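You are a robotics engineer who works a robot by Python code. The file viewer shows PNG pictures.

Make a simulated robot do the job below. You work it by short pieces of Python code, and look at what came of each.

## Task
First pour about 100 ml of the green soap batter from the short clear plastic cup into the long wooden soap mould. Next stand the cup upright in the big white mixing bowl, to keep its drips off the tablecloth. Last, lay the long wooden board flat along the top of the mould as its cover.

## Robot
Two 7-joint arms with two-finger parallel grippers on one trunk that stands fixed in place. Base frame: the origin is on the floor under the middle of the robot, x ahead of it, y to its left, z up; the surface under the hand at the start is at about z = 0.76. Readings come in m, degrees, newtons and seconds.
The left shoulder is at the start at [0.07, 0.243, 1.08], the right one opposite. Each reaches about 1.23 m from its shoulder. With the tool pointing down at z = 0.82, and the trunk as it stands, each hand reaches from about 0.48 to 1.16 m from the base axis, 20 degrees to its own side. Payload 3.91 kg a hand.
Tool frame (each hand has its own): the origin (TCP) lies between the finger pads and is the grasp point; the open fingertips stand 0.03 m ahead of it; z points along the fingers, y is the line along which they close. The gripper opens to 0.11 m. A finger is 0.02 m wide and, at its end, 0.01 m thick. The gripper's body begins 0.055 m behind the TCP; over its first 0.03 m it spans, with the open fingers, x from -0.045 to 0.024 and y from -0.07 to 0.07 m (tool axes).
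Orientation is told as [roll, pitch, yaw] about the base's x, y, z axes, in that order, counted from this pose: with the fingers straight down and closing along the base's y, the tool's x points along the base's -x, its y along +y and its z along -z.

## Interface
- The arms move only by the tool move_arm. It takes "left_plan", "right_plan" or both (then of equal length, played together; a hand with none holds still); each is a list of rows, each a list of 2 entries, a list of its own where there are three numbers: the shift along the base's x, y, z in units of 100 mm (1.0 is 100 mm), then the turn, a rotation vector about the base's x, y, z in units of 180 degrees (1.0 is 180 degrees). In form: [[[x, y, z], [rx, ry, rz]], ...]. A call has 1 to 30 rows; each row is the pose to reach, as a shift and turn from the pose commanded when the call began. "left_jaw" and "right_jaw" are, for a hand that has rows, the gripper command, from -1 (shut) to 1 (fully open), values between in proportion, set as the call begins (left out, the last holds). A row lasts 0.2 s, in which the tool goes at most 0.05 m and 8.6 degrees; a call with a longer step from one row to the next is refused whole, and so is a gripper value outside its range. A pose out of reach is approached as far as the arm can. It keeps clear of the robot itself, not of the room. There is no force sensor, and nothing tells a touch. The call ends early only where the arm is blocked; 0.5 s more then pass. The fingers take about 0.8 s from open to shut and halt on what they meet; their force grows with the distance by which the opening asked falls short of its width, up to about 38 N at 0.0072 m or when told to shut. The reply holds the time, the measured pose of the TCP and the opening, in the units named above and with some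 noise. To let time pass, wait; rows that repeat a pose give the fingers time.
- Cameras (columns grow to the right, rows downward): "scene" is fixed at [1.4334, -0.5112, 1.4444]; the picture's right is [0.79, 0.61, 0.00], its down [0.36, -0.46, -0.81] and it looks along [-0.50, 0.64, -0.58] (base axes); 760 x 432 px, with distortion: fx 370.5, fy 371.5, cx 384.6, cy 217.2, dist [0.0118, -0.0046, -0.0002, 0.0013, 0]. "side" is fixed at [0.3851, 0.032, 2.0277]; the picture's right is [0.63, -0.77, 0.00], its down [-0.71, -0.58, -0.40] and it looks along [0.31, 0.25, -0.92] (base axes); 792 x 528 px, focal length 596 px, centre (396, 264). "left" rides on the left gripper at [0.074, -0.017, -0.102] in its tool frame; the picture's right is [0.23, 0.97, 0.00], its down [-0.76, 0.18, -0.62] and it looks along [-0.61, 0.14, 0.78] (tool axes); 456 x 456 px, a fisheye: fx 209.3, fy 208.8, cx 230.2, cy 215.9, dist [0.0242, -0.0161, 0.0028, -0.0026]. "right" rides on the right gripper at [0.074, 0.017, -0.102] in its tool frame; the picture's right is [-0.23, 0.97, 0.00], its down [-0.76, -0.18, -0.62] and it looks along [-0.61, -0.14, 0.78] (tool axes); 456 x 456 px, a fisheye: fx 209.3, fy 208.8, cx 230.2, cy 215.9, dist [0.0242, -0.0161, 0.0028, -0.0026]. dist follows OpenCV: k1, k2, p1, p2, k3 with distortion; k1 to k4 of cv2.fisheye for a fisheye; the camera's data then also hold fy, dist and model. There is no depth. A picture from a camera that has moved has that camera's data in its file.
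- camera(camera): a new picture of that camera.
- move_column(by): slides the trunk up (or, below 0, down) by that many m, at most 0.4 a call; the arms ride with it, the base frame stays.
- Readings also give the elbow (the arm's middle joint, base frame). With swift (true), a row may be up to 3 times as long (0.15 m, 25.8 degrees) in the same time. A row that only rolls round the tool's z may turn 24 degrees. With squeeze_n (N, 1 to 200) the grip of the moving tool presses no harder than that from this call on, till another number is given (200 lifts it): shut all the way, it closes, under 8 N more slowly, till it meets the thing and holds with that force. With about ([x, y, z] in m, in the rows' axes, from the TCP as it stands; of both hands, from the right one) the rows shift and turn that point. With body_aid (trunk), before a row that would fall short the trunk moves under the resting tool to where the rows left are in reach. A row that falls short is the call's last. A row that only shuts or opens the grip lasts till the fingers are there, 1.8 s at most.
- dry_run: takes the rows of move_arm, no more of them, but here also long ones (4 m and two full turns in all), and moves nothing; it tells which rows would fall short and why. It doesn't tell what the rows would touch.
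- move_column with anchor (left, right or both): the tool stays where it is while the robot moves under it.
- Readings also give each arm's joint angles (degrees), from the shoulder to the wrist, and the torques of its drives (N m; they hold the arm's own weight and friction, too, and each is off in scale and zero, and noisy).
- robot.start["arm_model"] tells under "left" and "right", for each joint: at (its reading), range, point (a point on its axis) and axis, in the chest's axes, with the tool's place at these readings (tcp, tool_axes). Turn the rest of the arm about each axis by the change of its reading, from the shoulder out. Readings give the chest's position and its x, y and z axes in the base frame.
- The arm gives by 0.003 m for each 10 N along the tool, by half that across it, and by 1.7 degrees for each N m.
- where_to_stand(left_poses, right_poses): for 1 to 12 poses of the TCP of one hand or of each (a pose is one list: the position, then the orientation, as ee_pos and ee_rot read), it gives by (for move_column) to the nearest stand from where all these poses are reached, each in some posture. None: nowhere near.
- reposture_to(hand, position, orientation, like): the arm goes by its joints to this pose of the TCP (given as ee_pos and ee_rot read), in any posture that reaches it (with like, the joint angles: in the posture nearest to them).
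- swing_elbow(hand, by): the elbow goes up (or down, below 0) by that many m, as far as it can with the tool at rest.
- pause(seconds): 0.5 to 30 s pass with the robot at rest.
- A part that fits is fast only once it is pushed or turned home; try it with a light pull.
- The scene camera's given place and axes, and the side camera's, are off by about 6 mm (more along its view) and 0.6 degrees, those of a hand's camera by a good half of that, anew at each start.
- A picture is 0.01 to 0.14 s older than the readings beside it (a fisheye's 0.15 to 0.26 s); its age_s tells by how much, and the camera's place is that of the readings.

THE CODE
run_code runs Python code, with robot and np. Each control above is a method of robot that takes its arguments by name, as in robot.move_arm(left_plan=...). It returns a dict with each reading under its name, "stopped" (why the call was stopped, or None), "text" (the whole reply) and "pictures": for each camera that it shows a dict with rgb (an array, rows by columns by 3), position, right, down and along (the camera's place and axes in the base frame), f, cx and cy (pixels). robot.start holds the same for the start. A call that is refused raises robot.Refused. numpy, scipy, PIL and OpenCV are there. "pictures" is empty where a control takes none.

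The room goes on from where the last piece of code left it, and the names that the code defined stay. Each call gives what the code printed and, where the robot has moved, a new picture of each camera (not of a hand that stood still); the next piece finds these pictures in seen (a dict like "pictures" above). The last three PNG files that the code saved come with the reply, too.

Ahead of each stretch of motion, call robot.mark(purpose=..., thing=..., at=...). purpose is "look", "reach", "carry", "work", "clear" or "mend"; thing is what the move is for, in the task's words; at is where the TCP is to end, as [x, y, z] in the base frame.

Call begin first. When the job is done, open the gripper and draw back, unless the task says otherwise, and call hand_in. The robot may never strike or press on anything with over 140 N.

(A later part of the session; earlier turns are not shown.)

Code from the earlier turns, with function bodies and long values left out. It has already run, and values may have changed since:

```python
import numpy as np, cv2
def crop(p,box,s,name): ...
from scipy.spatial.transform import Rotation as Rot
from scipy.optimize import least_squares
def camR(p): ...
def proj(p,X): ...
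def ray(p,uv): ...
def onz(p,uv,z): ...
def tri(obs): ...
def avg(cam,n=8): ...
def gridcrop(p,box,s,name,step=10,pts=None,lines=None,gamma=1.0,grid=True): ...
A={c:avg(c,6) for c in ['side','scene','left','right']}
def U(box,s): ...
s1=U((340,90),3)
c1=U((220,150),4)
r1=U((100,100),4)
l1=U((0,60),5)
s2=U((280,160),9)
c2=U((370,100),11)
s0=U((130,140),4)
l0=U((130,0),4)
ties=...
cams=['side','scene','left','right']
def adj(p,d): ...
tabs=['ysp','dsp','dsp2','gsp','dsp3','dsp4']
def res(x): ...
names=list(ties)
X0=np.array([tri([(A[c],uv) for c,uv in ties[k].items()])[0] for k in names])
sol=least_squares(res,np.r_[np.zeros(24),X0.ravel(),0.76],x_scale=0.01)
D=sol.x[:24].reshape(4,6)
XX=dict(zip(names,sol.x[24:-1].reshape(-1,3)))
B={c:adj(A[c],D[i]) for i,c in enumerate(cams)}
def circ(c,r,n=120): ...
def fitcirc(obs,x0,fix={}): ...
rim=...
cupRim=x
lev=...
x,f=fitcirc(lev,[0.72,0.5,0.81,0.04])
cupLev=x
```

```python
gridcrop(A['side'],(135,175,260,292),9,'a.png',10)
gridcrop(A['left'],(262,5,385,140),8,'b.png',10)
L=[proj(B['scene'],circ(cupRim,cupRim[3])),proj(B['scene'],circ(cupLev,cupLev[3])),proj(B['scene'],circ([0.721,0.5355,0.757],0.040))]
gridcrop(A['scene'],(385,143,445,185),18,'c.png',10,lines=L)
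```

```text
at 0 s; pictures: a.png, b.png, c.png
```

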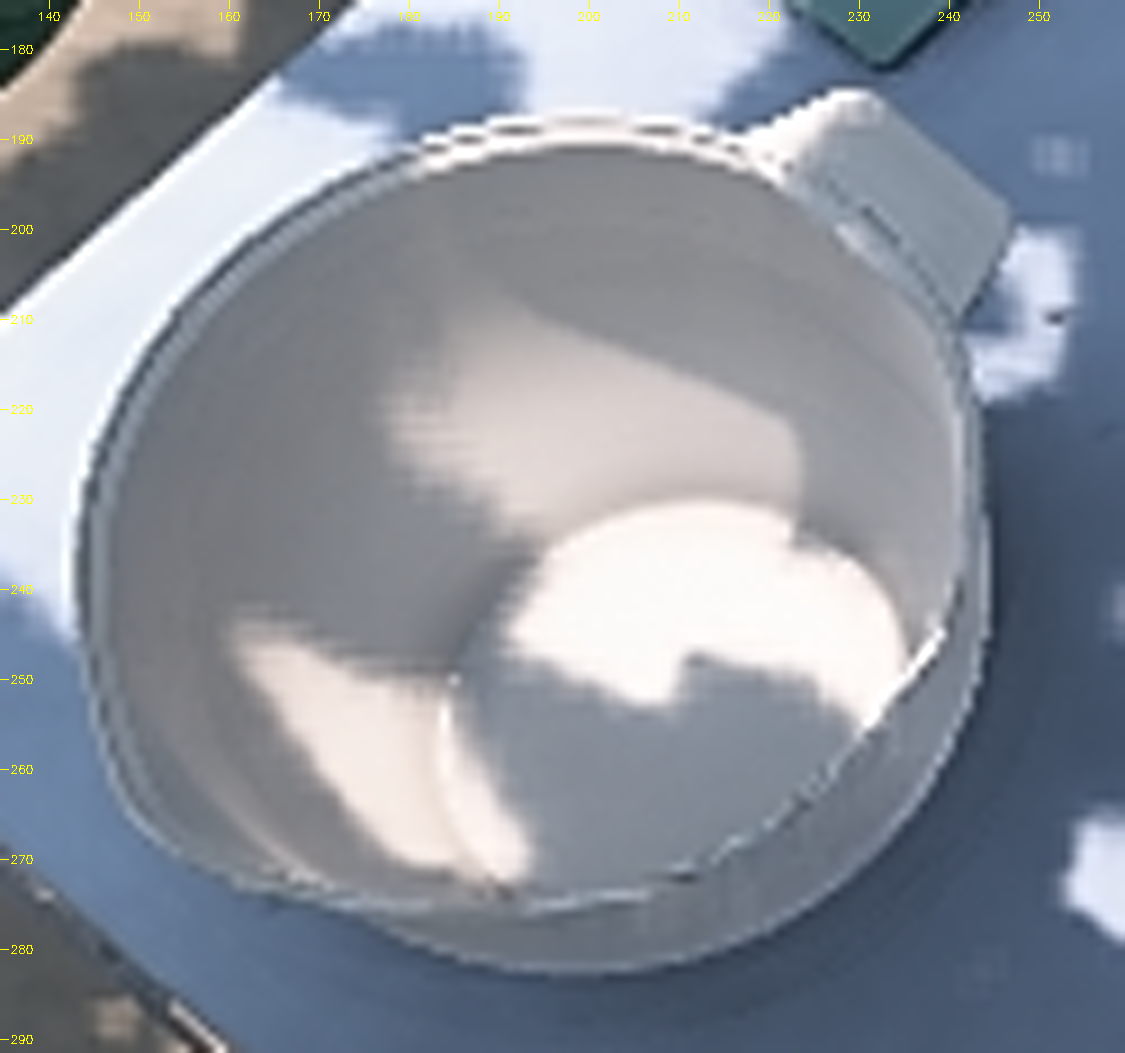

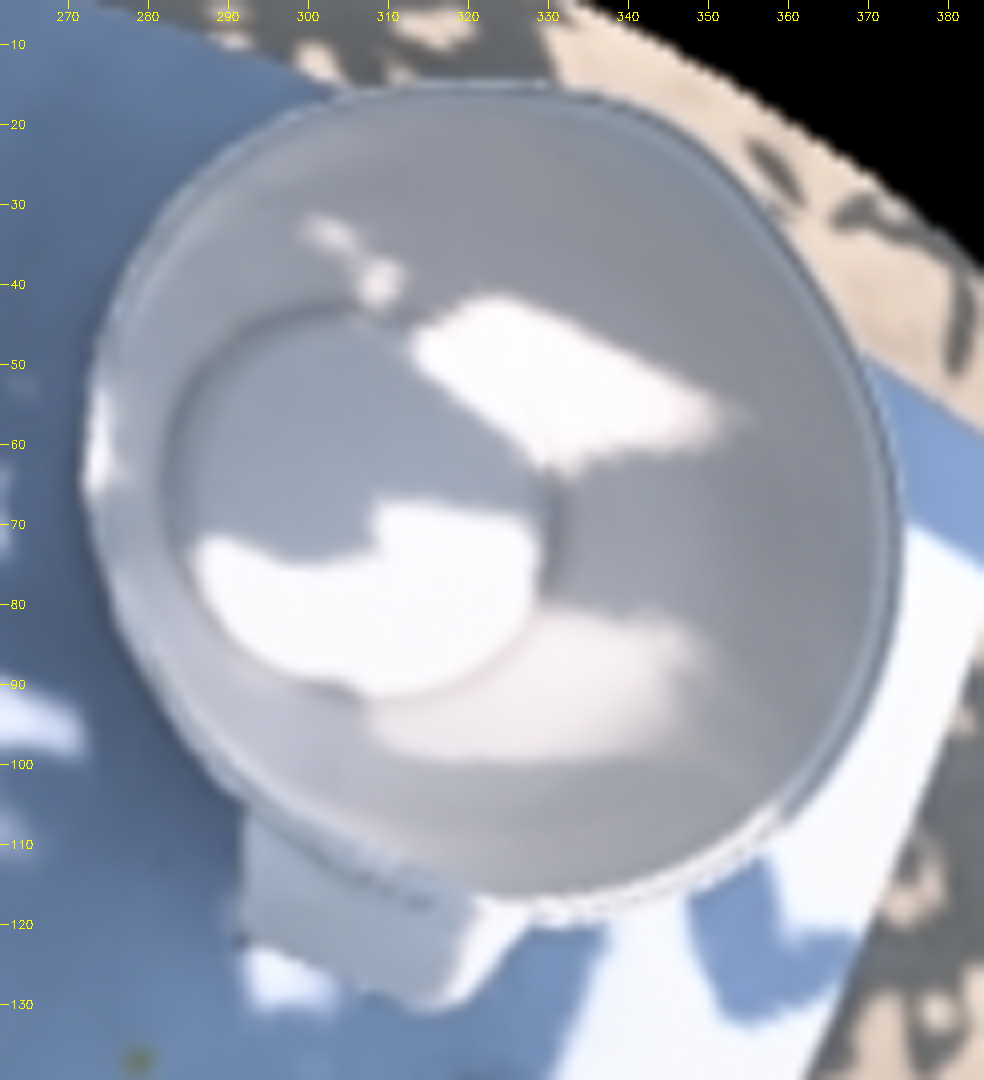

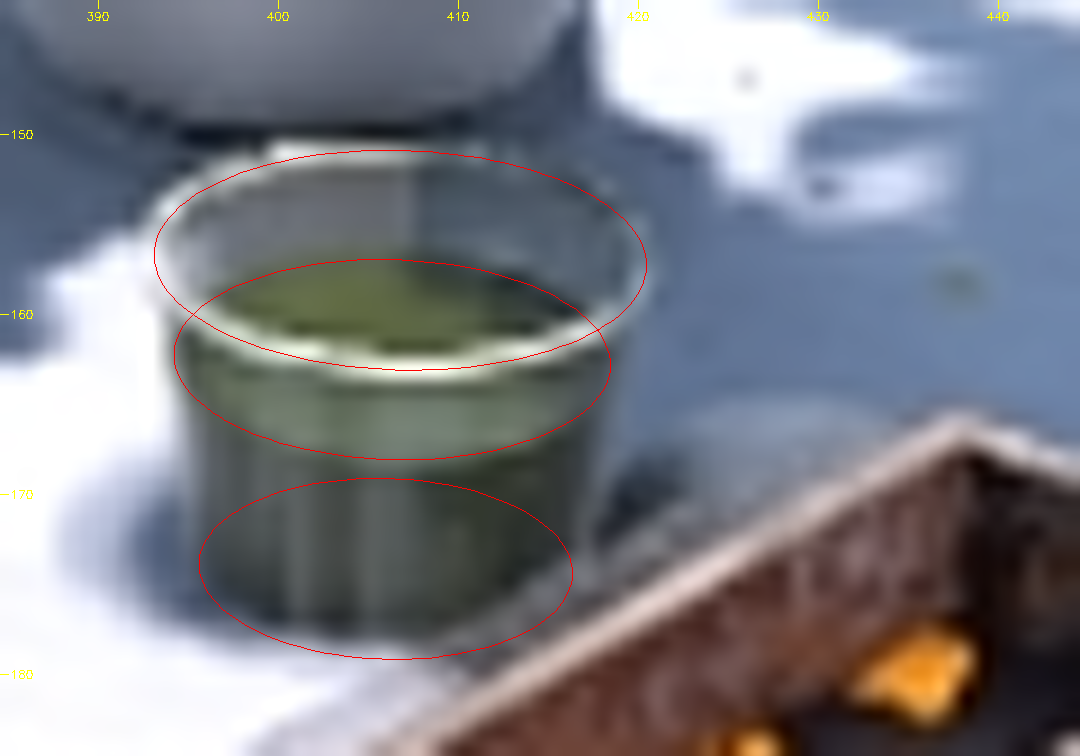

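```python
s3=U((135,175),9); l3=U((262,5),8)
brim=[(B['side'],[s3(*p) for p in [(92,540),(130,400),(230,275),(400,168),(580,133),(700,142),(965,420),(940,635),(860,730),(720,855),(560,905)]]),
(B['left'],[l3(*p) for p in [(95,450),(125,290),(230,155),(350,98),(880,450),(885,620),(790,805),(620,905),(530,908),(130,620),(220,770)]]),
(B['scene'],[c2(*p) for p in [(85,190),(150,265),(300,295),(420,294),(350,106),(480,115),(600,165),(200,118)]])]
x,f=fitcirc(brim,[0.58,0.75,0.88,0.1]); print('bowl rim',x.round(4),f.round(1)); bowlRim=x
bfl=[(B['side'],[s3(*p) for p in [(447,740),(455,680),(540,555),(620,512),(720,500),(850,560),(905,650),(465,830)]]),
(B['left'],[l3(*p) for p in [(172,480),(200,380),(320,310),(555,520),(520,625),(400,697),(270,670),(200,590)]])]
x,f=fitcirc(bfl,[0.58,0.75,0.765,0.055]); print('bowl floor',x.round(4),f.round(1)); bowlFl=x
st=[(B['side'],[s2(*p) for p in [(272,530),(310,445),(410,396),(560,455),(595,540),(575,620)]]),
(B['left'],[l1(*p) for p in [(1032,410),(1060,460),(1105,483),(1170,460),(1199,400),(1175,345)]])]
x,f=fitcirc(st,[0.8,0.56,0.765,0.04]); print('strainer',x.round(4),f.round(1))
# cleats
for nm,sp,cp in [('Lnear+',s1(371,228),c1(1063,272)),('Mnear+',s1(596,378),c1(923,424)),('Mnear-',s1(611,389),c1(905,438)),('Mfar+',s1(664,305),c1(1045,478)),('Mfar-',s1(680,317),c1(1028,494)),('Rfar+',s1(908,464),c1(862,703)),('Rfar-',s1(928,477),c1(842,722))]:
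    X,e=tri([(B['side'],sp),(B['scene'],cp)]); print(nm,X.round(4),e)
R0=np.diag([-1.,1,-1])
def Rt(rpy): return Rot.from_euler('xyz',rpy,degrees=True).as_matrix()@R0
def rpy(R): return Rot.from_matrix(R@R0.T).as_euler('xyz',degrees=True)
import inspect
print([m for m in dir(robot) if not m.startswith('_')])
```

```text
bowl rim [0.5522 0.7305 0.8873 0.1041] [-0.4  0.2 -0.1 -0.  -0.1  0.3 -0.3  0.6 -1.1  0.1 -0.6 -0.1  0.3  0.6
  0.6  0.1  0.3  0.2  0.4 -0.6 -0.3  0.2 -0.8  0.2  0.1  0.1 -0.6 -0.1
 -0.  -0.4]
bowl floor [0.5538 0.7304 0.7725 0.0599] [-0.7 -0.6  0.   0.2  0.  -0.7 -0.2  0.1 -0.4  0.4  0.6  0.5  0.3  0.4
  0.6 -0.3]
strainer [0.7941 0.5828 0.7594 0.0438] [-0.6  0.6  0.9 -0.1  0.1  0.5 -0.3 -0.5  0.2 -0.7 -0.3  0.3]
Lnear+ [1.1057 0.4133 0.7884] [array([0.1, 0.3]), array([ 0.2, -0.1])]
Mnear+ [1.1082 0.1951 0.7859] [array([0.1, 0.3]), array([ 0.2, -0.1])]
Mnear- [1.1062 0.179  0.7849] [array([0.2, 1.3]), array([ 1. , -0.5])]
Mfar+ [1.1968 0.191  0.7897] [array([-0. , -0.6]), array([-0.5,  0.2])]
Mfar- [1.195  0.1743 0.7883] [array([0., 0.]), array([ 0., -0.])]
Rfar+ [ 1.1972 -0.0305  0.7881] [array([-0. , -0.3]), array([-0.3,  0.1])]
Rfar- [ 1.196  -0.0481  0.7893] [array([ 0. , -0.1]), array([-0.1,  0. ])]
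['Refused', 'start']
at 0 s; pictures: none, as the robot has not moved
```

```python
S=robot.start
def pose(r,h='left'): return np.array(r[h+'_ee_pos']),Rt(r[h+'_ee_rot'])
p0,Rl=pose(S)
def tw(P,p,R): return p+np.array(P)@R.T
L=[]
for s in (-1,1):
    L.append(proj(B['left'],tw([[0.01,s*0.055,z] for z in np.linspace(-0.05,0.03,10)]+[[-0.01,s*0.055,z] for z in np.linspace(0.03,-0.05,10)],p0,Rl)))
    L.append(proj(B['left'],tw([[0.01,s*0.055,0.03],[0.01,s*0.065,0.03],[0.01,s*0.065,0.0]],p0,Rl)))
    L.append(proj(B['left'],tw([[0.01,s*0.055,0.0],[-0.01,s*0.055,0.0]],p0,Rl)))
gridcrop(A['left'],(60,140,390,290),4,'a.png',20,lines=L,gamma=0.6)
print((B['left']['position']-p0)@Rl, camR(B['left'])@Rl)
def row(pc,Rc,p,R): return [list(map(float,(np.array(p)-pc)*10)),list(map(float,Rot.from_matrix(R@Rc.T).as_rotvec()/np.pi))]
mA=(XX['mNL']+XX['mFL']-XX['mNR']-XX['mFR']); mA[2]=0; mA/=np.linalg.norm(mA); mC=(XX['mNL']+XX['mFL']+XX['mNR']+XX['mFR'])/4
print('mould',mA,mC,np.degrees(np.arctan2(mA[0],mA[1])))
mN=np.array([mA[1],-mA[0],0])
Rg=Rt([0,0,-95])
def tiltR(th): return Rot.from_rotvec(-mN*np.radians(th)).as_matrix()@Rg
print(tiltR(40))
pp=mC+mA*0.2; pp[2]=0.96
poses=[([0.721,0.5355,0.90],Rg),([0.721,0.5355,0.83],Rg),([0.721,0.5355,0.95],Rg),(pp,Rg),(pp,tiltR(25)),(pp,tiltR(45)),(pp,Rg),([0.553,0.73,0.99],Rg),([0.553,0.73,0.84],Rg),([0.553,0.73,0.99],Rg),([1.152,0.183,0.90],Rt([0,-28,0])),([1.152,0.183,0.795],Rt([0,-28,0])),([0.8825,0.129,0.89],Rt([0,-28,-5]))]
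r=robot.dry_run(left_plan=[row(p0,Rl,p,R) for p,R in poses]); print(r['text'])
```

```text
[ 0.07341397 -0.01994047 -0.10174496] [[ 0.22380513  0.97462446 -0.00128534]
 [-0.76085523  0.17391837 -0.62517604]
 [-0.60905825  0.14093768  0.78054255]]
mould [0.08558467 0.9963309  0.        ] [0.8825164  0.12916571 0.84938776] 4.909646293967954
[[ 0.06713276  0.99622627 -0.05501276]
 [ 0.76309784 -0.08678816 -0.64042916]
 [-0.64278681  0.00101366 -0.76604444]]
every row is in reach
at 0 s; pictures: scene, side, a.png
```

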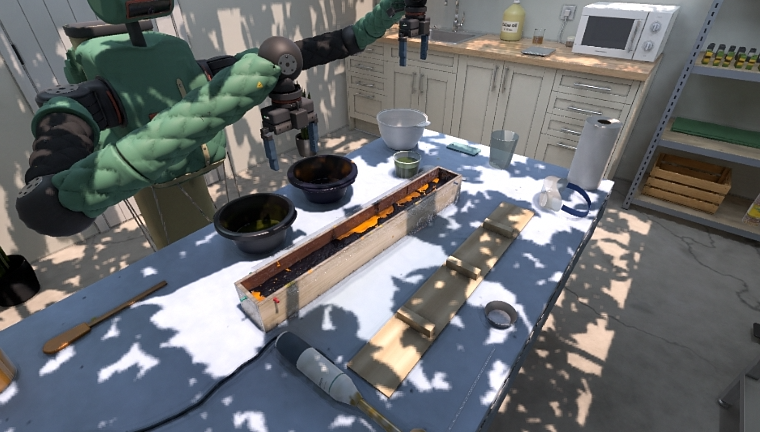

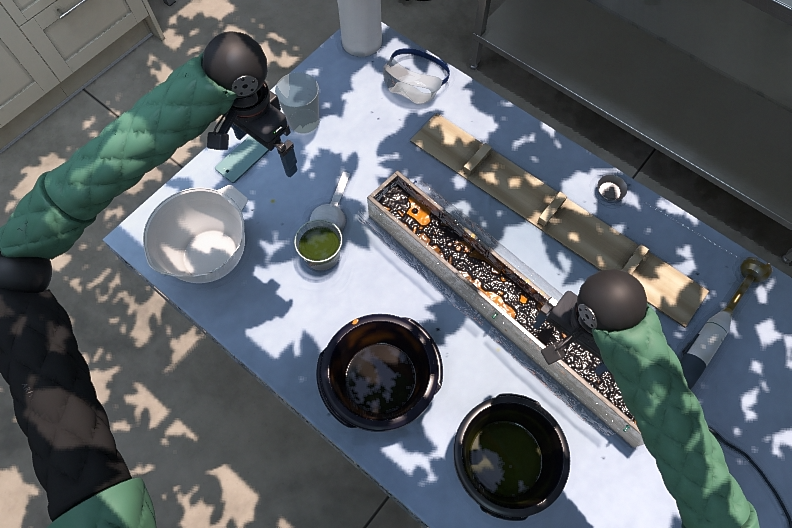

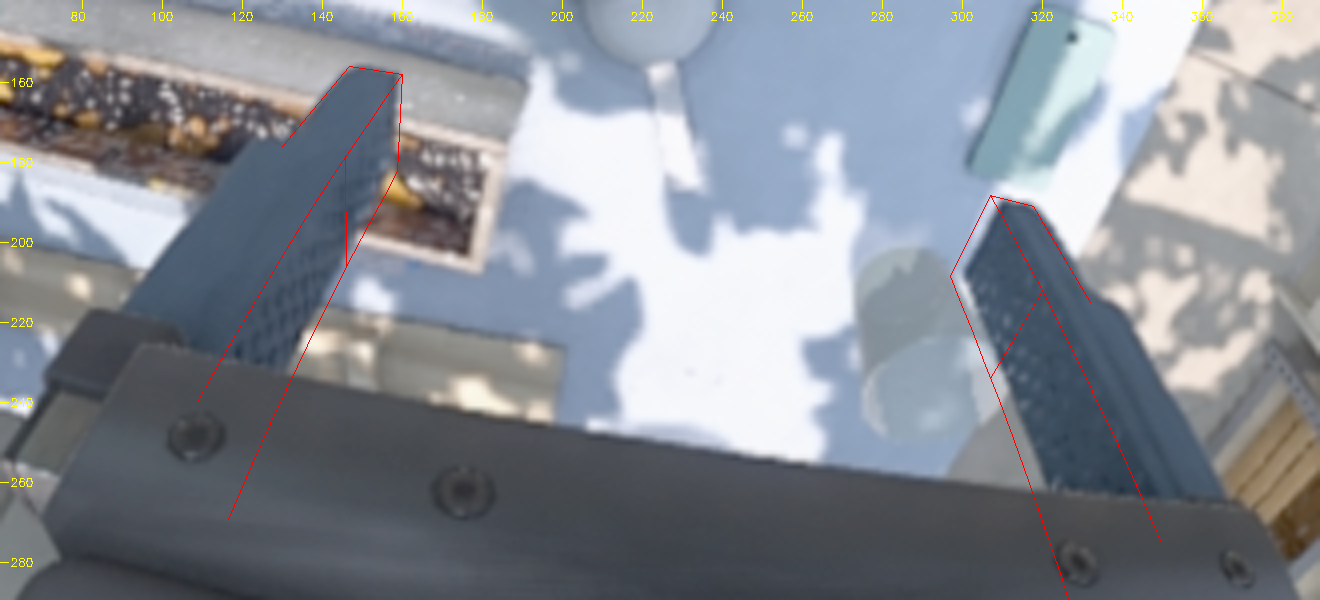

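```python
cmd={'left':pose(S,'left'),'right':pose(S,'right')}
cmd['left']=(cmd['left'][0],Rt([0,0,0]))
def sm(t): return t*t*(3-2*t)
def slerp(Ra,Rb,t): return Rot.from_rotvec(Rot.from_matrix(Rb@Ra.T).as_rotvec()*t).as_matrix()@Ra
def line(a,b,n,ease=sm): return [(a[0]+(np.array(b[0])-a[0])*ease((i+1)/n),slerp(a[1],b[1],ease((i+1)/n))) for i in range(n)]
last={}
def go(left=None,right=None,**kw):
    global last
    a={}
    if left: a['left_plan']=[row(*cmd['left'],p,R) for p,R in left]
    if right: a['right_plan']=[row(*cmd['right'],p,R) for p,R in right]
    r=robot.move_arm(**a,**kw)
    if left: cmd['left']=(np.array(left[-1][0],float),left[-1][1])
    if right: cmd['right']=(np.array(right[-1][0],float),right[-1][1])
    last=r
    print('t',r['time_s'],'stopped',r['stopped'])
    for h,pl in (('left',left),('right',right)):
        if pl: print(h,r[h+'_ee_pos'],r[h+'_ee_rot'],r[h+'_width'],'cmd',cmd[h][0].round(4),rpy(cmd[h][1]).round(1),'q',r[h+'_joint angles'],'elbow',r[h+'_elbow'])
    return r
def steps(pl,h='left'):
    P=[cmd[h]]+list(pl)
    return max(np.linalg.norm(P[i+1][0]-P[i][0]) for i in range(len(pl))),max(np.degrees(Rot.from_matrix(P[i+1][1]@P[i][1].T).magnitude()) for i in range(len(pl)))
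tgt=np.array([0.721,0.5355,0.876])
n=17; a=cmd['left']; pl=[]
for i in range(n):
    t=(i+1)/n; u=sm(t); v=sm(min(1,t*1.12))
    p=a[0]+(tgt-a[0])*np.array([v,v,u]); pl.append((p,slerp(a[1],Rg,0.5*u+0.5*min(1,t*1.1))))
print(steps(pl))
robot.mark(purpose='reach',thing='short clear plastic cup',at=[0.721,0.5355,0.828])
r=go(left=pl,left_jaw=1)
```

```text
(np.float64(0.027438023681090058), np.float64(7.259871768776712))
t 4.5 stopped None
left [0.7195, 0.5339, 0.8775] [0.0, -0.1, -95.0] 0.1099 cmd [0.721  0.5355 0.876 ] [  0.   0. -95.] q [88.5, 73.4, -89.0, 103.7, 89.1, -89.2, -64.6] elbow [0.2619, 0.7496, 1.0823]
at 5 s; pictures: scene, left, side
```

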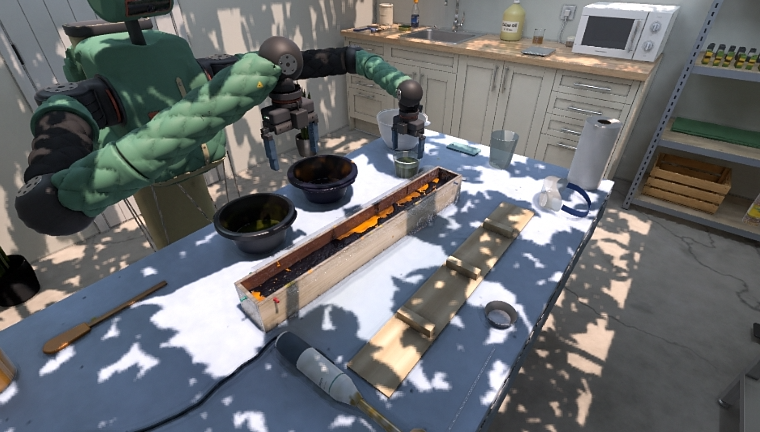

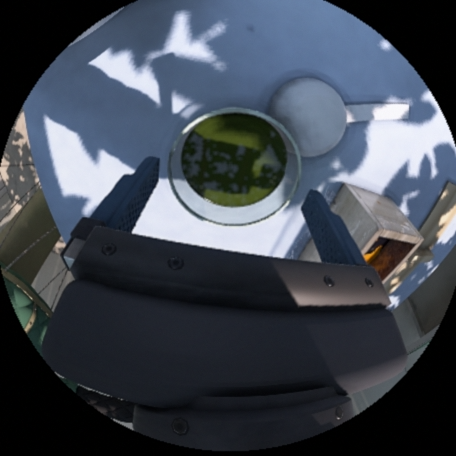

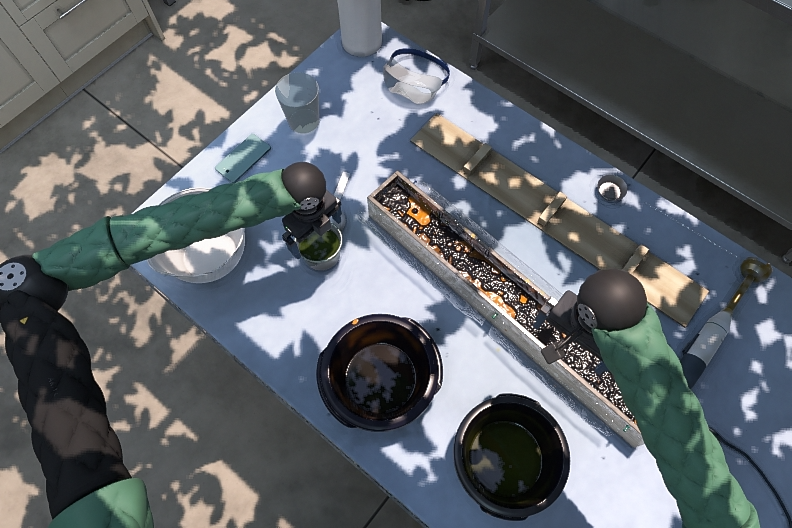

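```python
def avg2(cam,n=6):
    rs=[robot.camera(camera=cam) for i in range(n)]
    ps=[r['pictures'][cam] for r in rs]
    p=dict(ps[0]); p['rgb']=np.mean([q['rgb'].astype(float) for q in ps],0).round().astype(np.uint8)
    for k in ['position','right','down','along']: p[k]=np.mean([q[k] for q in ps],0)
    if 'left_ee_pos' in rs[0]:
        for h in ['left','right']:
            p[h+'_p']=np.mean([r[h+'_ee_pos'] for r in rs],0); p[h+'_R']=Rt(np.mean([r[h+'_ee_rot'] for r in rs],0))
    return p
H1=avg2('left',10); print(H1.keys()); print(H1.get('left_p'),H1['position'])
SC1=avg2('scene'); SD1=avg2('side')
gridcrop(H1,(130,70,350,250),6,'a.png',10,gamma=0.75)
gridcrop(H1,(130,70,350,250),6,'b.png',10,gamma=0.75,lines=[proj(H1,circ(cupRim,cupRim[3])),proj(H1,circ(cupLev,cupLev[3]))])
gridcrop(SC1,(375,120,445,185),14,'c.png',10,gamma=0.75)
```

```text
dict_keys(['position', 'right', 'down', 'along', 'f', 'cx', 'cy', 'fy', 'dist', 'model', 'age_s', 'rgb'])
None [0.7093 0.6077 0.9785]
at 5 s; pictures: a.png, b.png, c.png
```

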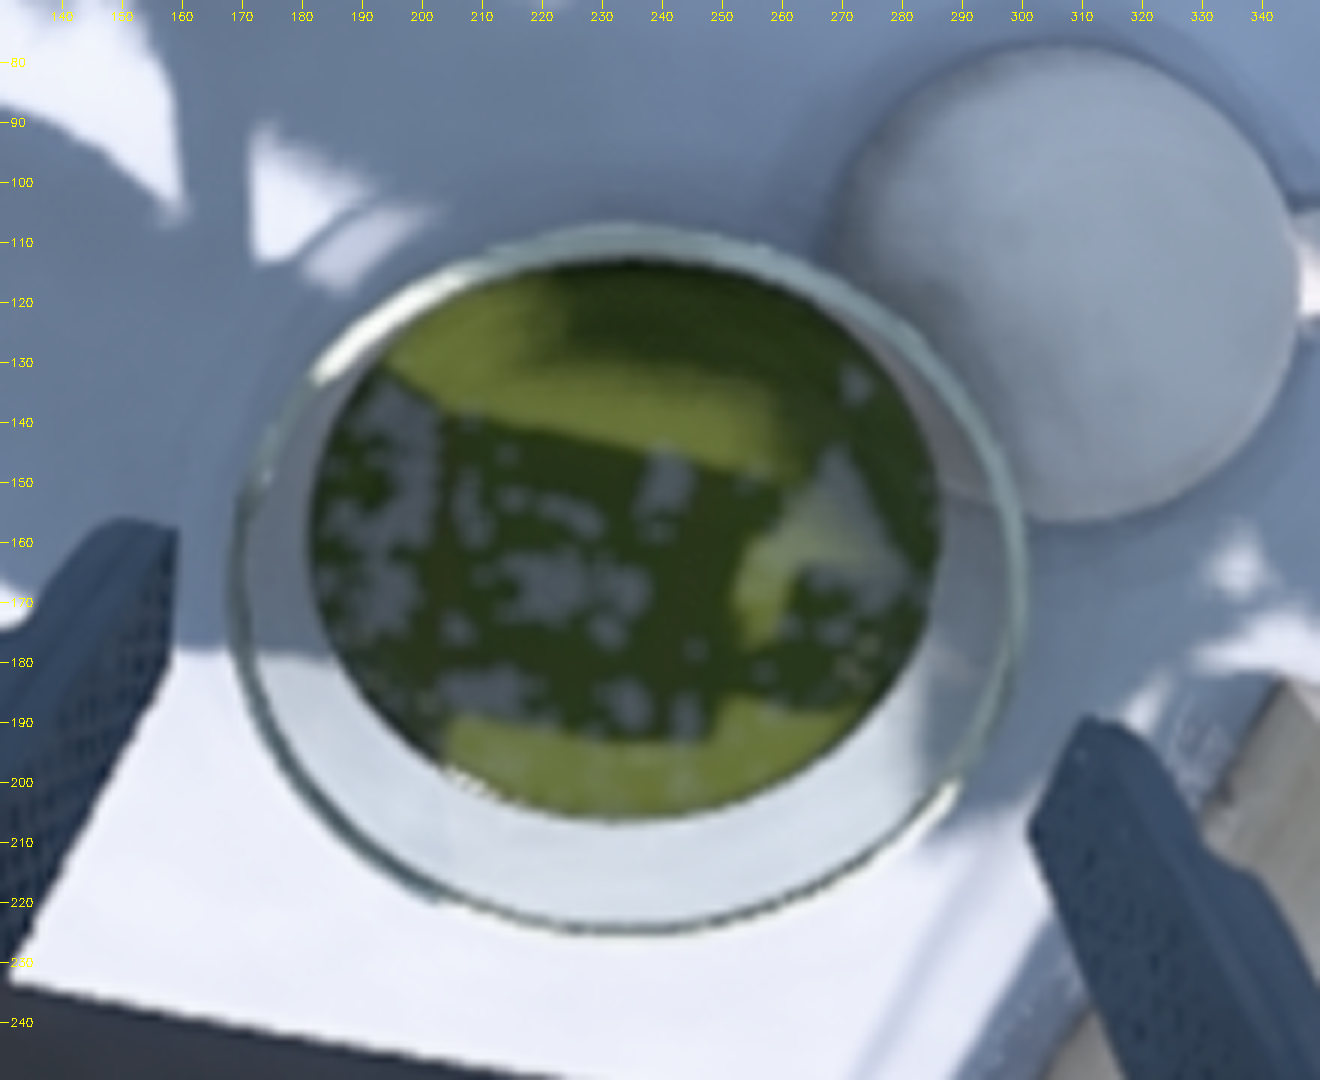

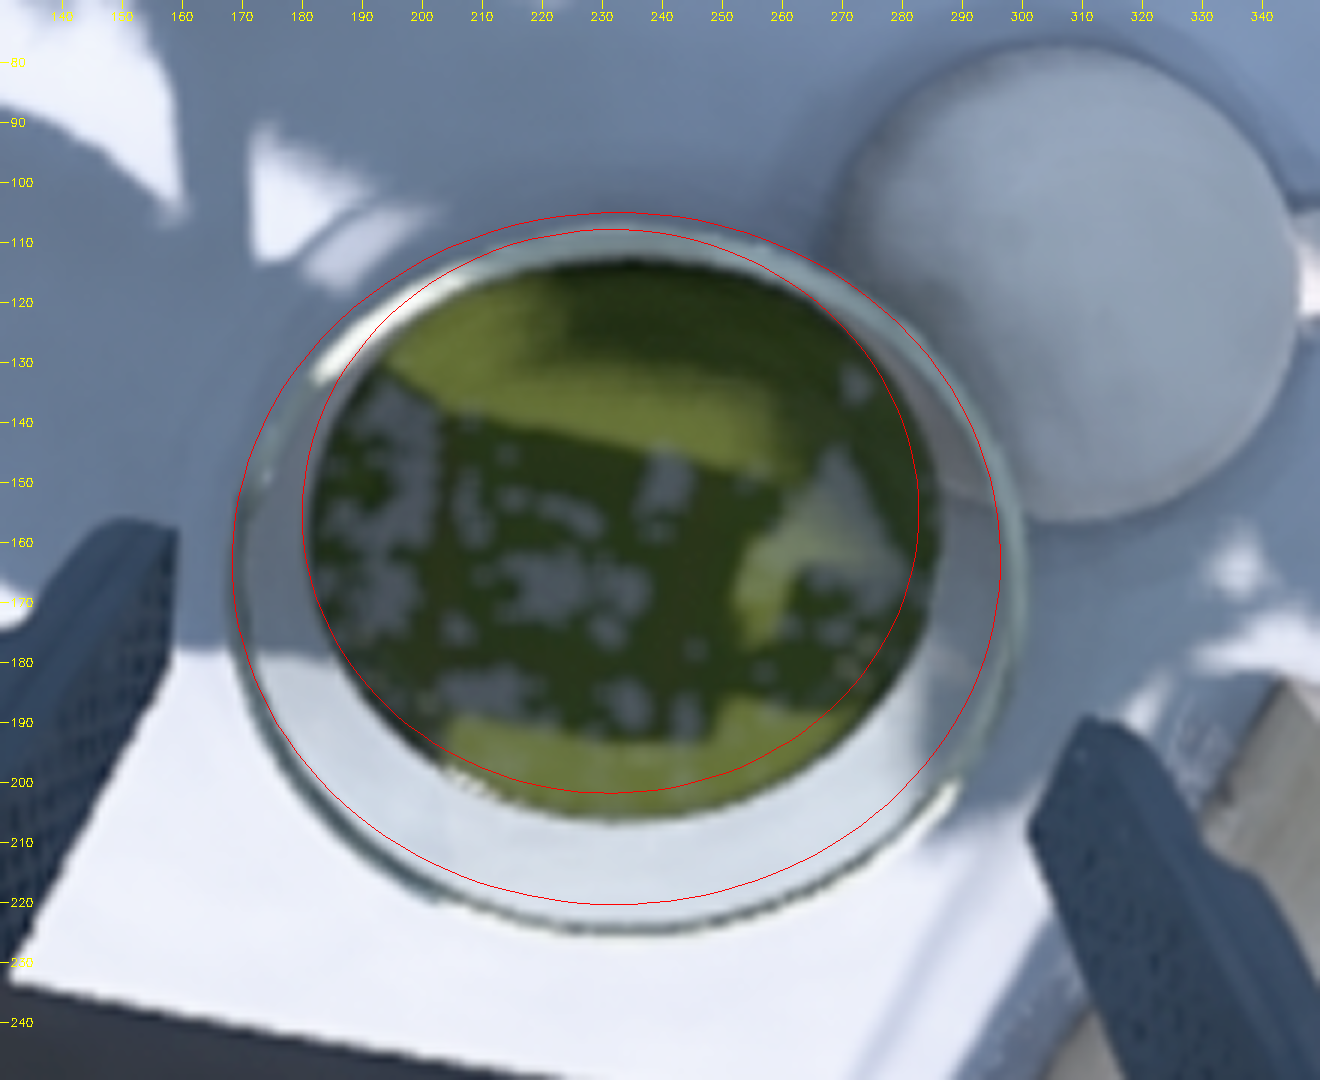

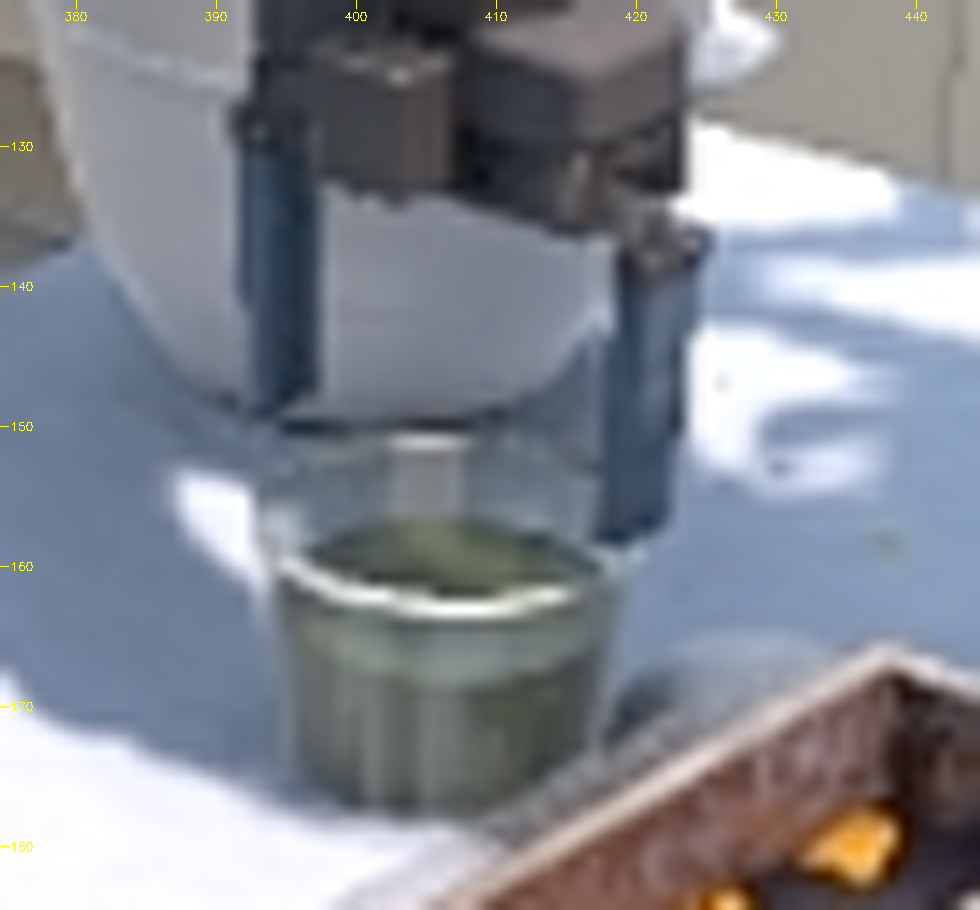

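```python
h1=U((130,70),6)
pL,RL=pose(last)
# camera in tool frame (nominal)
ct=(H1['position']-pL)@RL; Rc=camR(H1)@RL; print(ct,Rc)
print((A['left']['position']-p0)@Rl)
CT=dict(H1); CT['position']=np.array([0.074,-0.017,-0.102]); CT['right'],CT['down'],CT['along']=Rc
fing=[([0.01,-0.055,0.03],h1(178,528)),([-0.01,-0.055,0.03],h1(172,668)),([0.01,0.055,0.03],h1(1085,714)),([-0.01,0.055,0.03],h1(1029,828))]
for X,uv in fing: print(proj(CT,X)[0]-uv, onz(CT,uv,0.03).round(4))
ro=[h1(*p) for p in [(225,590),(240,490),(310,372),(440,266),(630,221),(760,245),(910,322),(1003,440),(1030,570),(1000,715),(950,810),(790,908),(630,937),(440,905),(300,795),(243,685)]]
lv=[h1(*p) for p in [(306,540),(330,430),(385,350),(520,277),(640,258),(760,280),(870,345),(930,440),(944,530),(920,650),(850,735),(740,800),(620,824),(500,803),(400,745),(335,660)]]
for rr in (0.052,0.053,0.054):
    x,f=fitcirc([(CT,ro)],[0,0,0.047,rr],fix={3:rr}); print('rim tool',x.round(4),f.round(1))
for rr in (0.045,0.046,0.047):
    x,f=fitcirc([(CT,lv)],[0,0,0.07,rr],fix={3:rr}); print('lev tool',x.round(4),f.round(1))
gridcrop(H1,(140,145,180,195),20,'a.png',5,gamma=0.6)
gridcrop(H1,(290,175,335,225),20,'b.png',5,gamma=0.6)
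```

```text
[ 0.07245379 -0.01659328 -0.10112661] [[ 2.27625912e-01  9.73666112e-01 -6.97283022e-04]
 [-7.61408780e-01  1.77541807e-01 -6.23472041e-01]
 [-6.06934977e-01  1.42458820e-01  7.81860492e-01]]
[ 0.07347669 -0.0196     -0.10117191]
[-3.14675832  0.63008055] [ 0.0109 -0.0527  0.03  ]
[-3.28254374  1.48835996] [-0.0082 -0.0525  0.03  ]
[-7.32950086  0.05755067] [0.0116 0.0608 0.03  ]
[-7.9591293  1.4622184] [-0.007  0.061  0.03 ]
rim tool [0.0029 0.0033 0.0402 0.052 ] [-0.3 -0.2  0.6 -0.1 -0.3  0.6 -0.2 -0.5  0.3  0.5 -1.2  0.6  0.9 -0.5
 -0.2  0.1]
rim tool [0.0015 0.0037 0.043  0.053 ] [-0.3 -0.2  0.6 -0.1 -0.3  0.6 -0.2 -0.5  0.3  0.5 -1.2  0.6  0.9 -0.5
 -0.2  0.1]
rim tool [0.0001 0.0041 0.0457 0.054 ] [-0.3 -0.2  0.6 -0.1 -0.3  0.6 -0.2 -0.5  0.3  0.5 -1.2  0.6  0.9 -0.5
 -0.2  0.1]
lev tool [0.003  0.0031 0.0602 0.045 ] [-0.5 -0.5 -0.4  1.4  1.1  0.4 -1.1 -1.  -0.2 -0.3  0.8  1.   0.4  0.1
 -0.4 -0.3]
lev tool [0.0014 0.0035 0.0638 0.046 ] [-0.5 -0.5 -0.4  1.4  1.1  0.4 -1.1 -1.  -0.2 -0.3  0.8  1.   0.4  0.1
 -0.4 -0.3]
lev tool [-0.0002  0.0039  0.0674  0.047 ] [-0.5 -0.5 -0.4  1.4  1.1  0.4 -1.1 -1.  -0.2 -0.3  0.8  1.   0.4  0.1
 -0.4 -0.3]
at 5 s; pictures: a.png, b.png
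```

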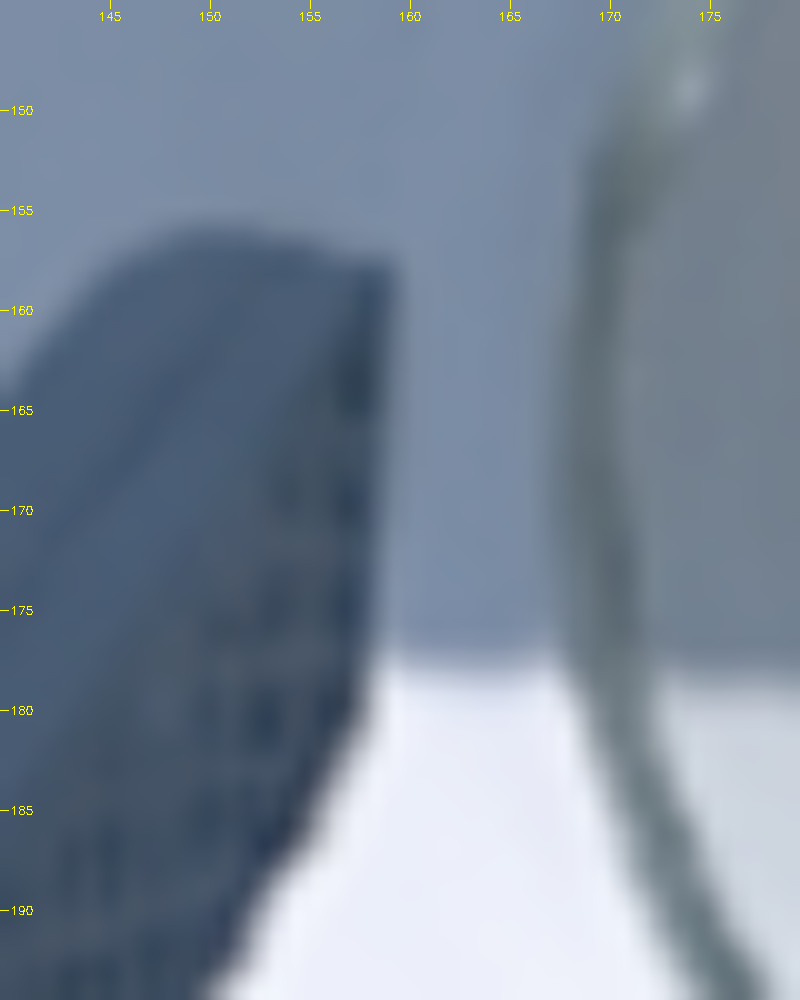

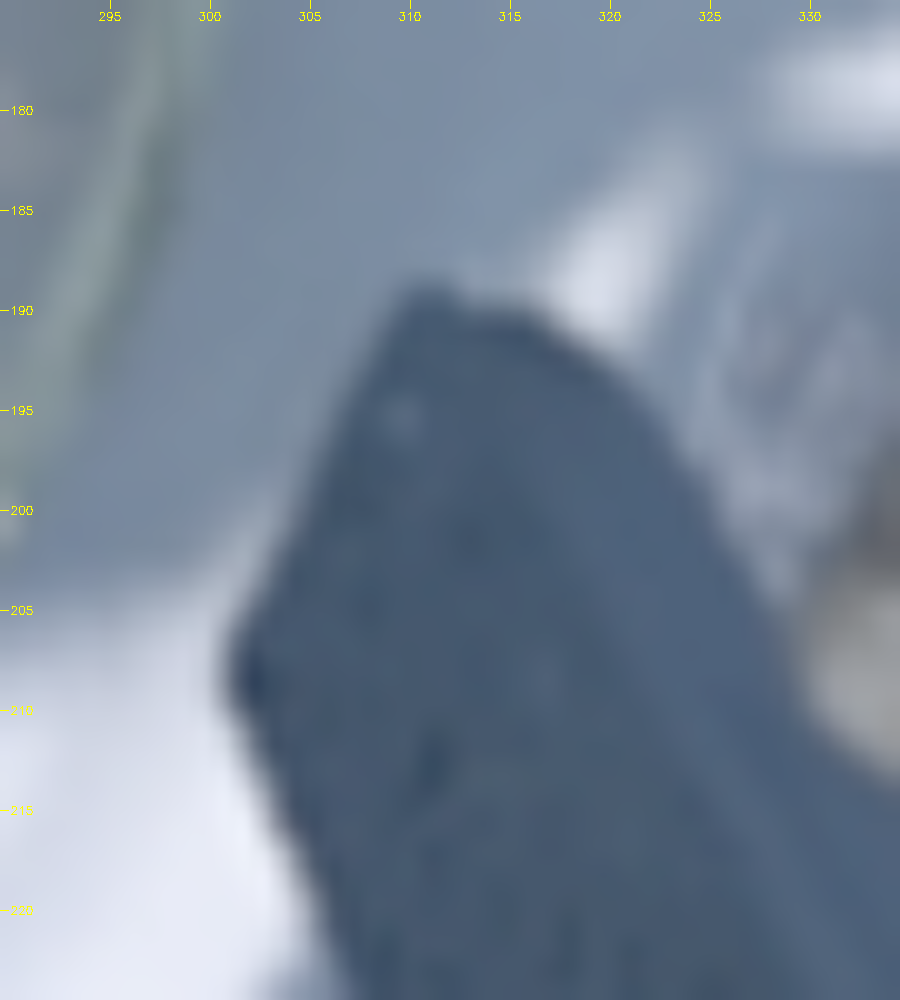

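```python
g=cmd['left'][0]+Rg@np.array([-0.002,0.0003,0]); g[2]=0.832
r=go(left=line(cmd['left'],(g,Rg),6))
H2=avg2('left',6)
gridcrop(H2,(90,60,390,290),4,'a.png',20,gamma=0.75)
```

```text
t 6.0 stopped None
left [0.7209, 0.5307, 0.8337] [0.0, -0.1, -94.9] 0.1099 cmd [0.7211 0.5335 0.832 ] [  0.   0. -95.] q [85.2, 73.0, -89.7, 103.4, 87.3, -85.7, -64.5] elbow [0.2637, 0.7488, 1.0711]
at 6 s; pictures: scene, left, side, a.png
```

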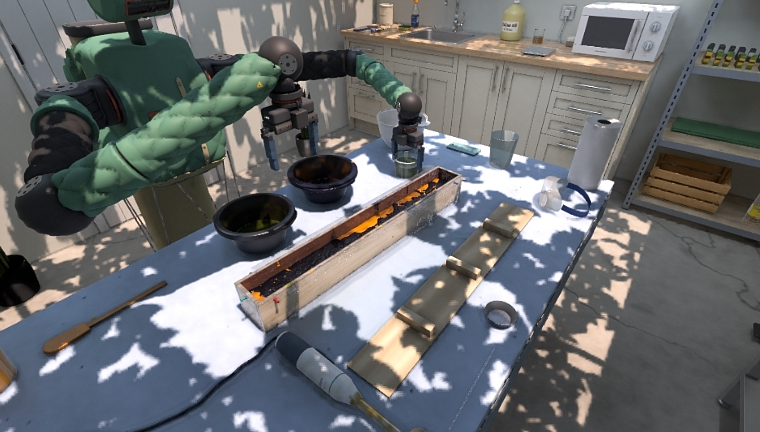

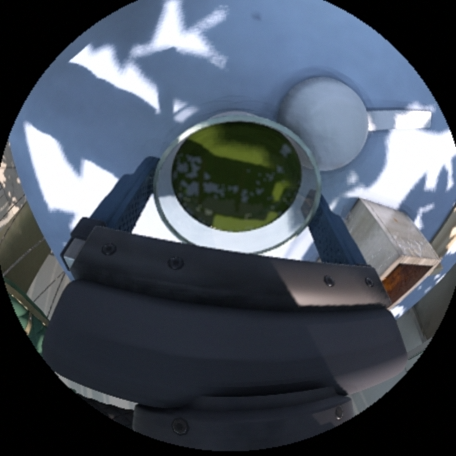

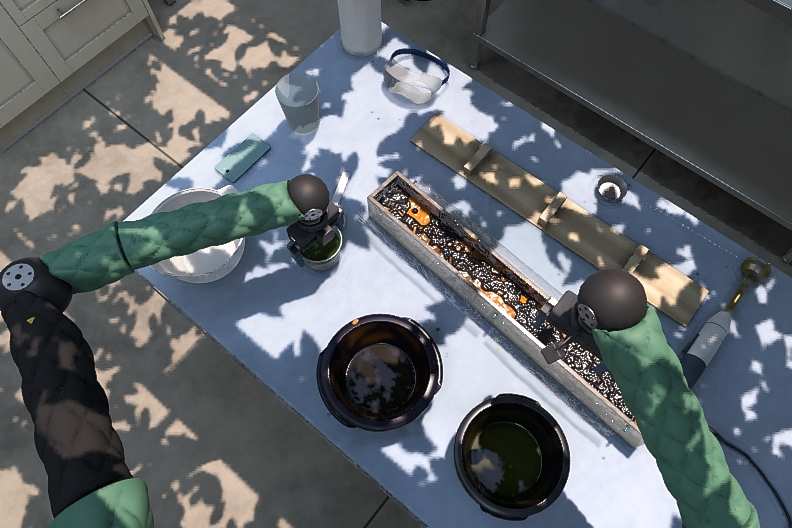

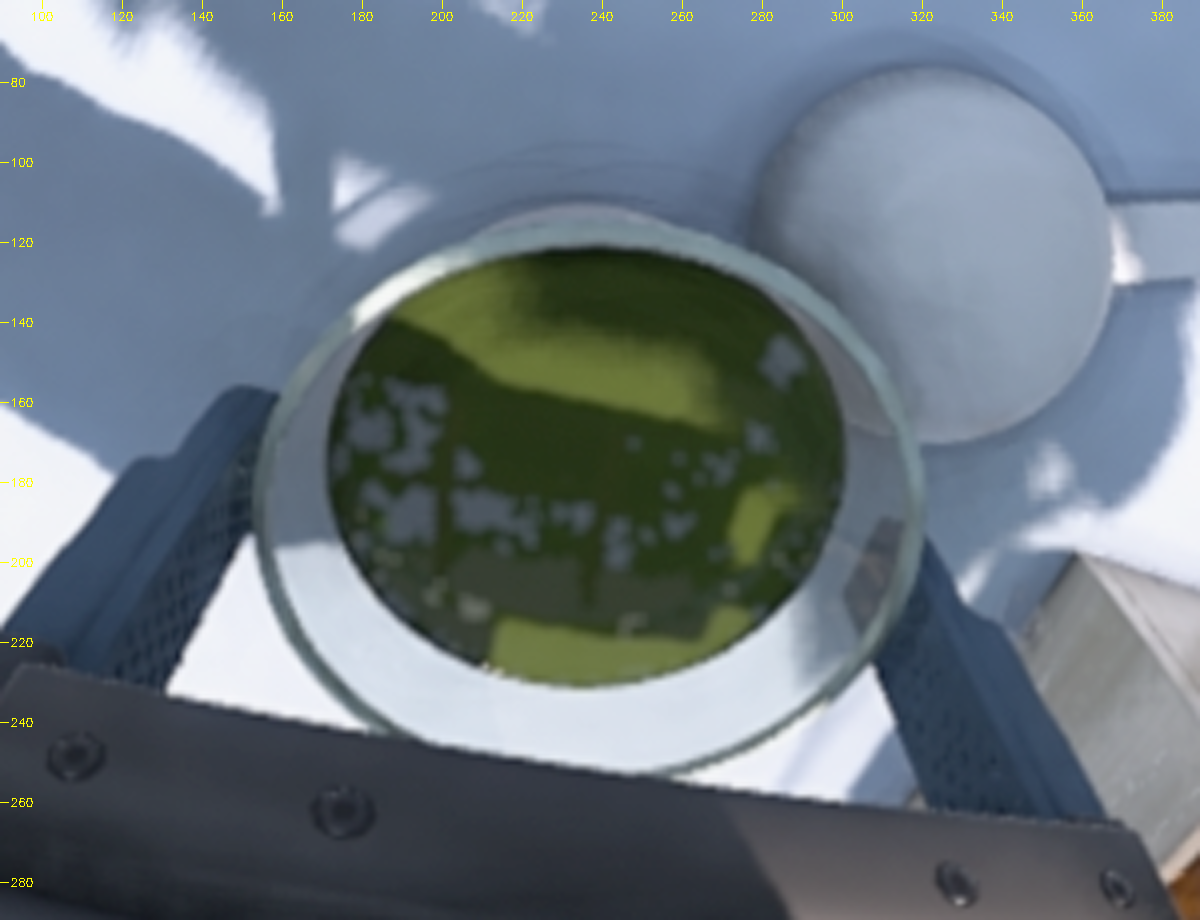

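```python
h2=U((90,60),4)
ro2=[h2(*p) for p in [(254,510),(275,405),(345,312),(450,243),(590,218),(700,228),(830,295),(905,400),(927,520),(905,620),(840,695),(740,755),(680,773),(370,735),(300,660),(265,585)]]
from scipy.ndimage import map_coordinates, gaussian_filter
def refine(p,c,r,chan,sign=1,w=4,n=72,angs=None):
    # strongest radial edge near the projected circle
    im=gaussian_filter(chan(p['rgb'].astype(float)),0.6)
    t=np.linspace(0,2*np.pi,n,endpoint=False) if angs is None else np.radians(angs)
    out=[]
    for a in t:
        e=np.array([np.cos(a),np.sin(a),0]); tt=np.array([-np.sin(a),np.cos(a),0])
        q,q2,q3=proj(p,[np.array(c[:3])+r*e,np.array(c[:3])+r*e+1e-3*tt,np.array(c[:3])+(r+1e-3)*e])
        tg=(q2-q)/np.linalg.norm(q2-q); nn=np.array([-tg[1],tg[0]]); nn*=np.sign(nn@(q3-q))
        s=np.arange(-w,w+0.01,0.1); v=np.mean([map_coordinates(im,[q[1]+s*nn[1]+k*tg[1],q[0]+s*nn[0]+k*tg[0]],order=3,prefilter=False) for k in (-1,0,1)],0)
        gd=sign*np.gradient(v); i=np.argmax(gd)
        if 0<i<len(s)-1: out.append(q+s[i]*nn)
    return out
blue=lambda im:im[...,2]
lv2=[h2(*p) for p in [(326,470),(350,360),(420,285),(590,246),(720,265),(810,335),(847,450),(820,565),(740,640),(590,688),(470,660),(370,580)]]
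x2,f=fitcirc([(CT,lv2)],[0,0,0.02,0.046],fix={3:0.046}); print('lev2',x2.round(4),f.round(1))
x1,f=fitcirc([(CT,lv)],[0,0,0.06,0.046],fix={3:0.046}); print('lev1',x1.round(4),f.round(1))
def withrgb(p): q=dict(CT); q['rgb']=p['rgb']; return q
an=np.arange(40,325,5)
e1=refine(withrgb(H1),x1,0.046,blue,1,2,angs=an); e2=refine(withrgb(H2),x2,0.046,blue,1,2,angs=an)
x1,f=fitcirc([(CT,e1)],x1,fix={3:0.046}); print('lev1',x1.round(4),f.std())
x2,f=fitcirc([(CT,e2)],x2,fix={3:0.046}); print('lev2',x2.round(4),f.std())
y1,f=fitcirc([(CT,ro)],[0,0,0.04,0.053],fix={3:0.053}); print('rim1',y1.round(4),f.std())
y2,f=fitcirc([(CT,ro2)],[0,0,0.0,0.053],fix={3:0.053}); print('rim2',y2.round(4),f.std())
print('cam move',(H2['position']-H1['position'])@RL)
```

```text
lev2 [0.0043 0.0042 0.0259 0.046 ] [-0.7 -1.6 -0.9  3.2  0.2 -1.2 -0.3 -0.8  0.6 -0.1  1.   1. ]
lev1 [0.0014 0.0035 0.0638 0.046 ] [-0.5 -0.5 -0.4  1.4  1.1  0.4 -1.1 -1.  -0.2 -0.3  0.8  1.   0.4  0.1
 -0.4 -0.3]
lev1 [0.0021 0.0031 0.0637 0.046 ] 0.24518918592683303
lev2 [0.0046 0.0037 0.0254 0.046 ] 0.3074483189878179
rim1 [0.0015 0.0037 0.043  0.053 ] 0.5226298221090584
rim2 [0.0043 0.0042 0.0035 0.053 ] 0.882291461559943
cam move [-0.00187594  0.00177694  0.04390334]
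at 6 s; pictures: none, as the robot has not moved
```

```python
r=go(left=[cmd['left']],left_jaw=-1,squeeze_n=22)
H3=avg2('left',6); print(H3['position'],H3['age_s'])
gridcrop(H3,(90,60,390,290),4,'a.png',20,gamma=0.75)
```

```text
t 7.4 stopped None
left [0.7219, 0.5307, 0.8342] [0.2, -0.2, -95.0] 0.0978 cmd [0.7211 0.5335 0.832 ] [  0.   0. -95.] q [85.1, 73.1, -89.6, 103.4, 87.3, -85.5, -64.5] elbow [0.2631, 0.7484, 1.0702]
[0.7092 0.6068 0.9341] 0.258
at 7 s; pictures: scene, left, side, a.png
```

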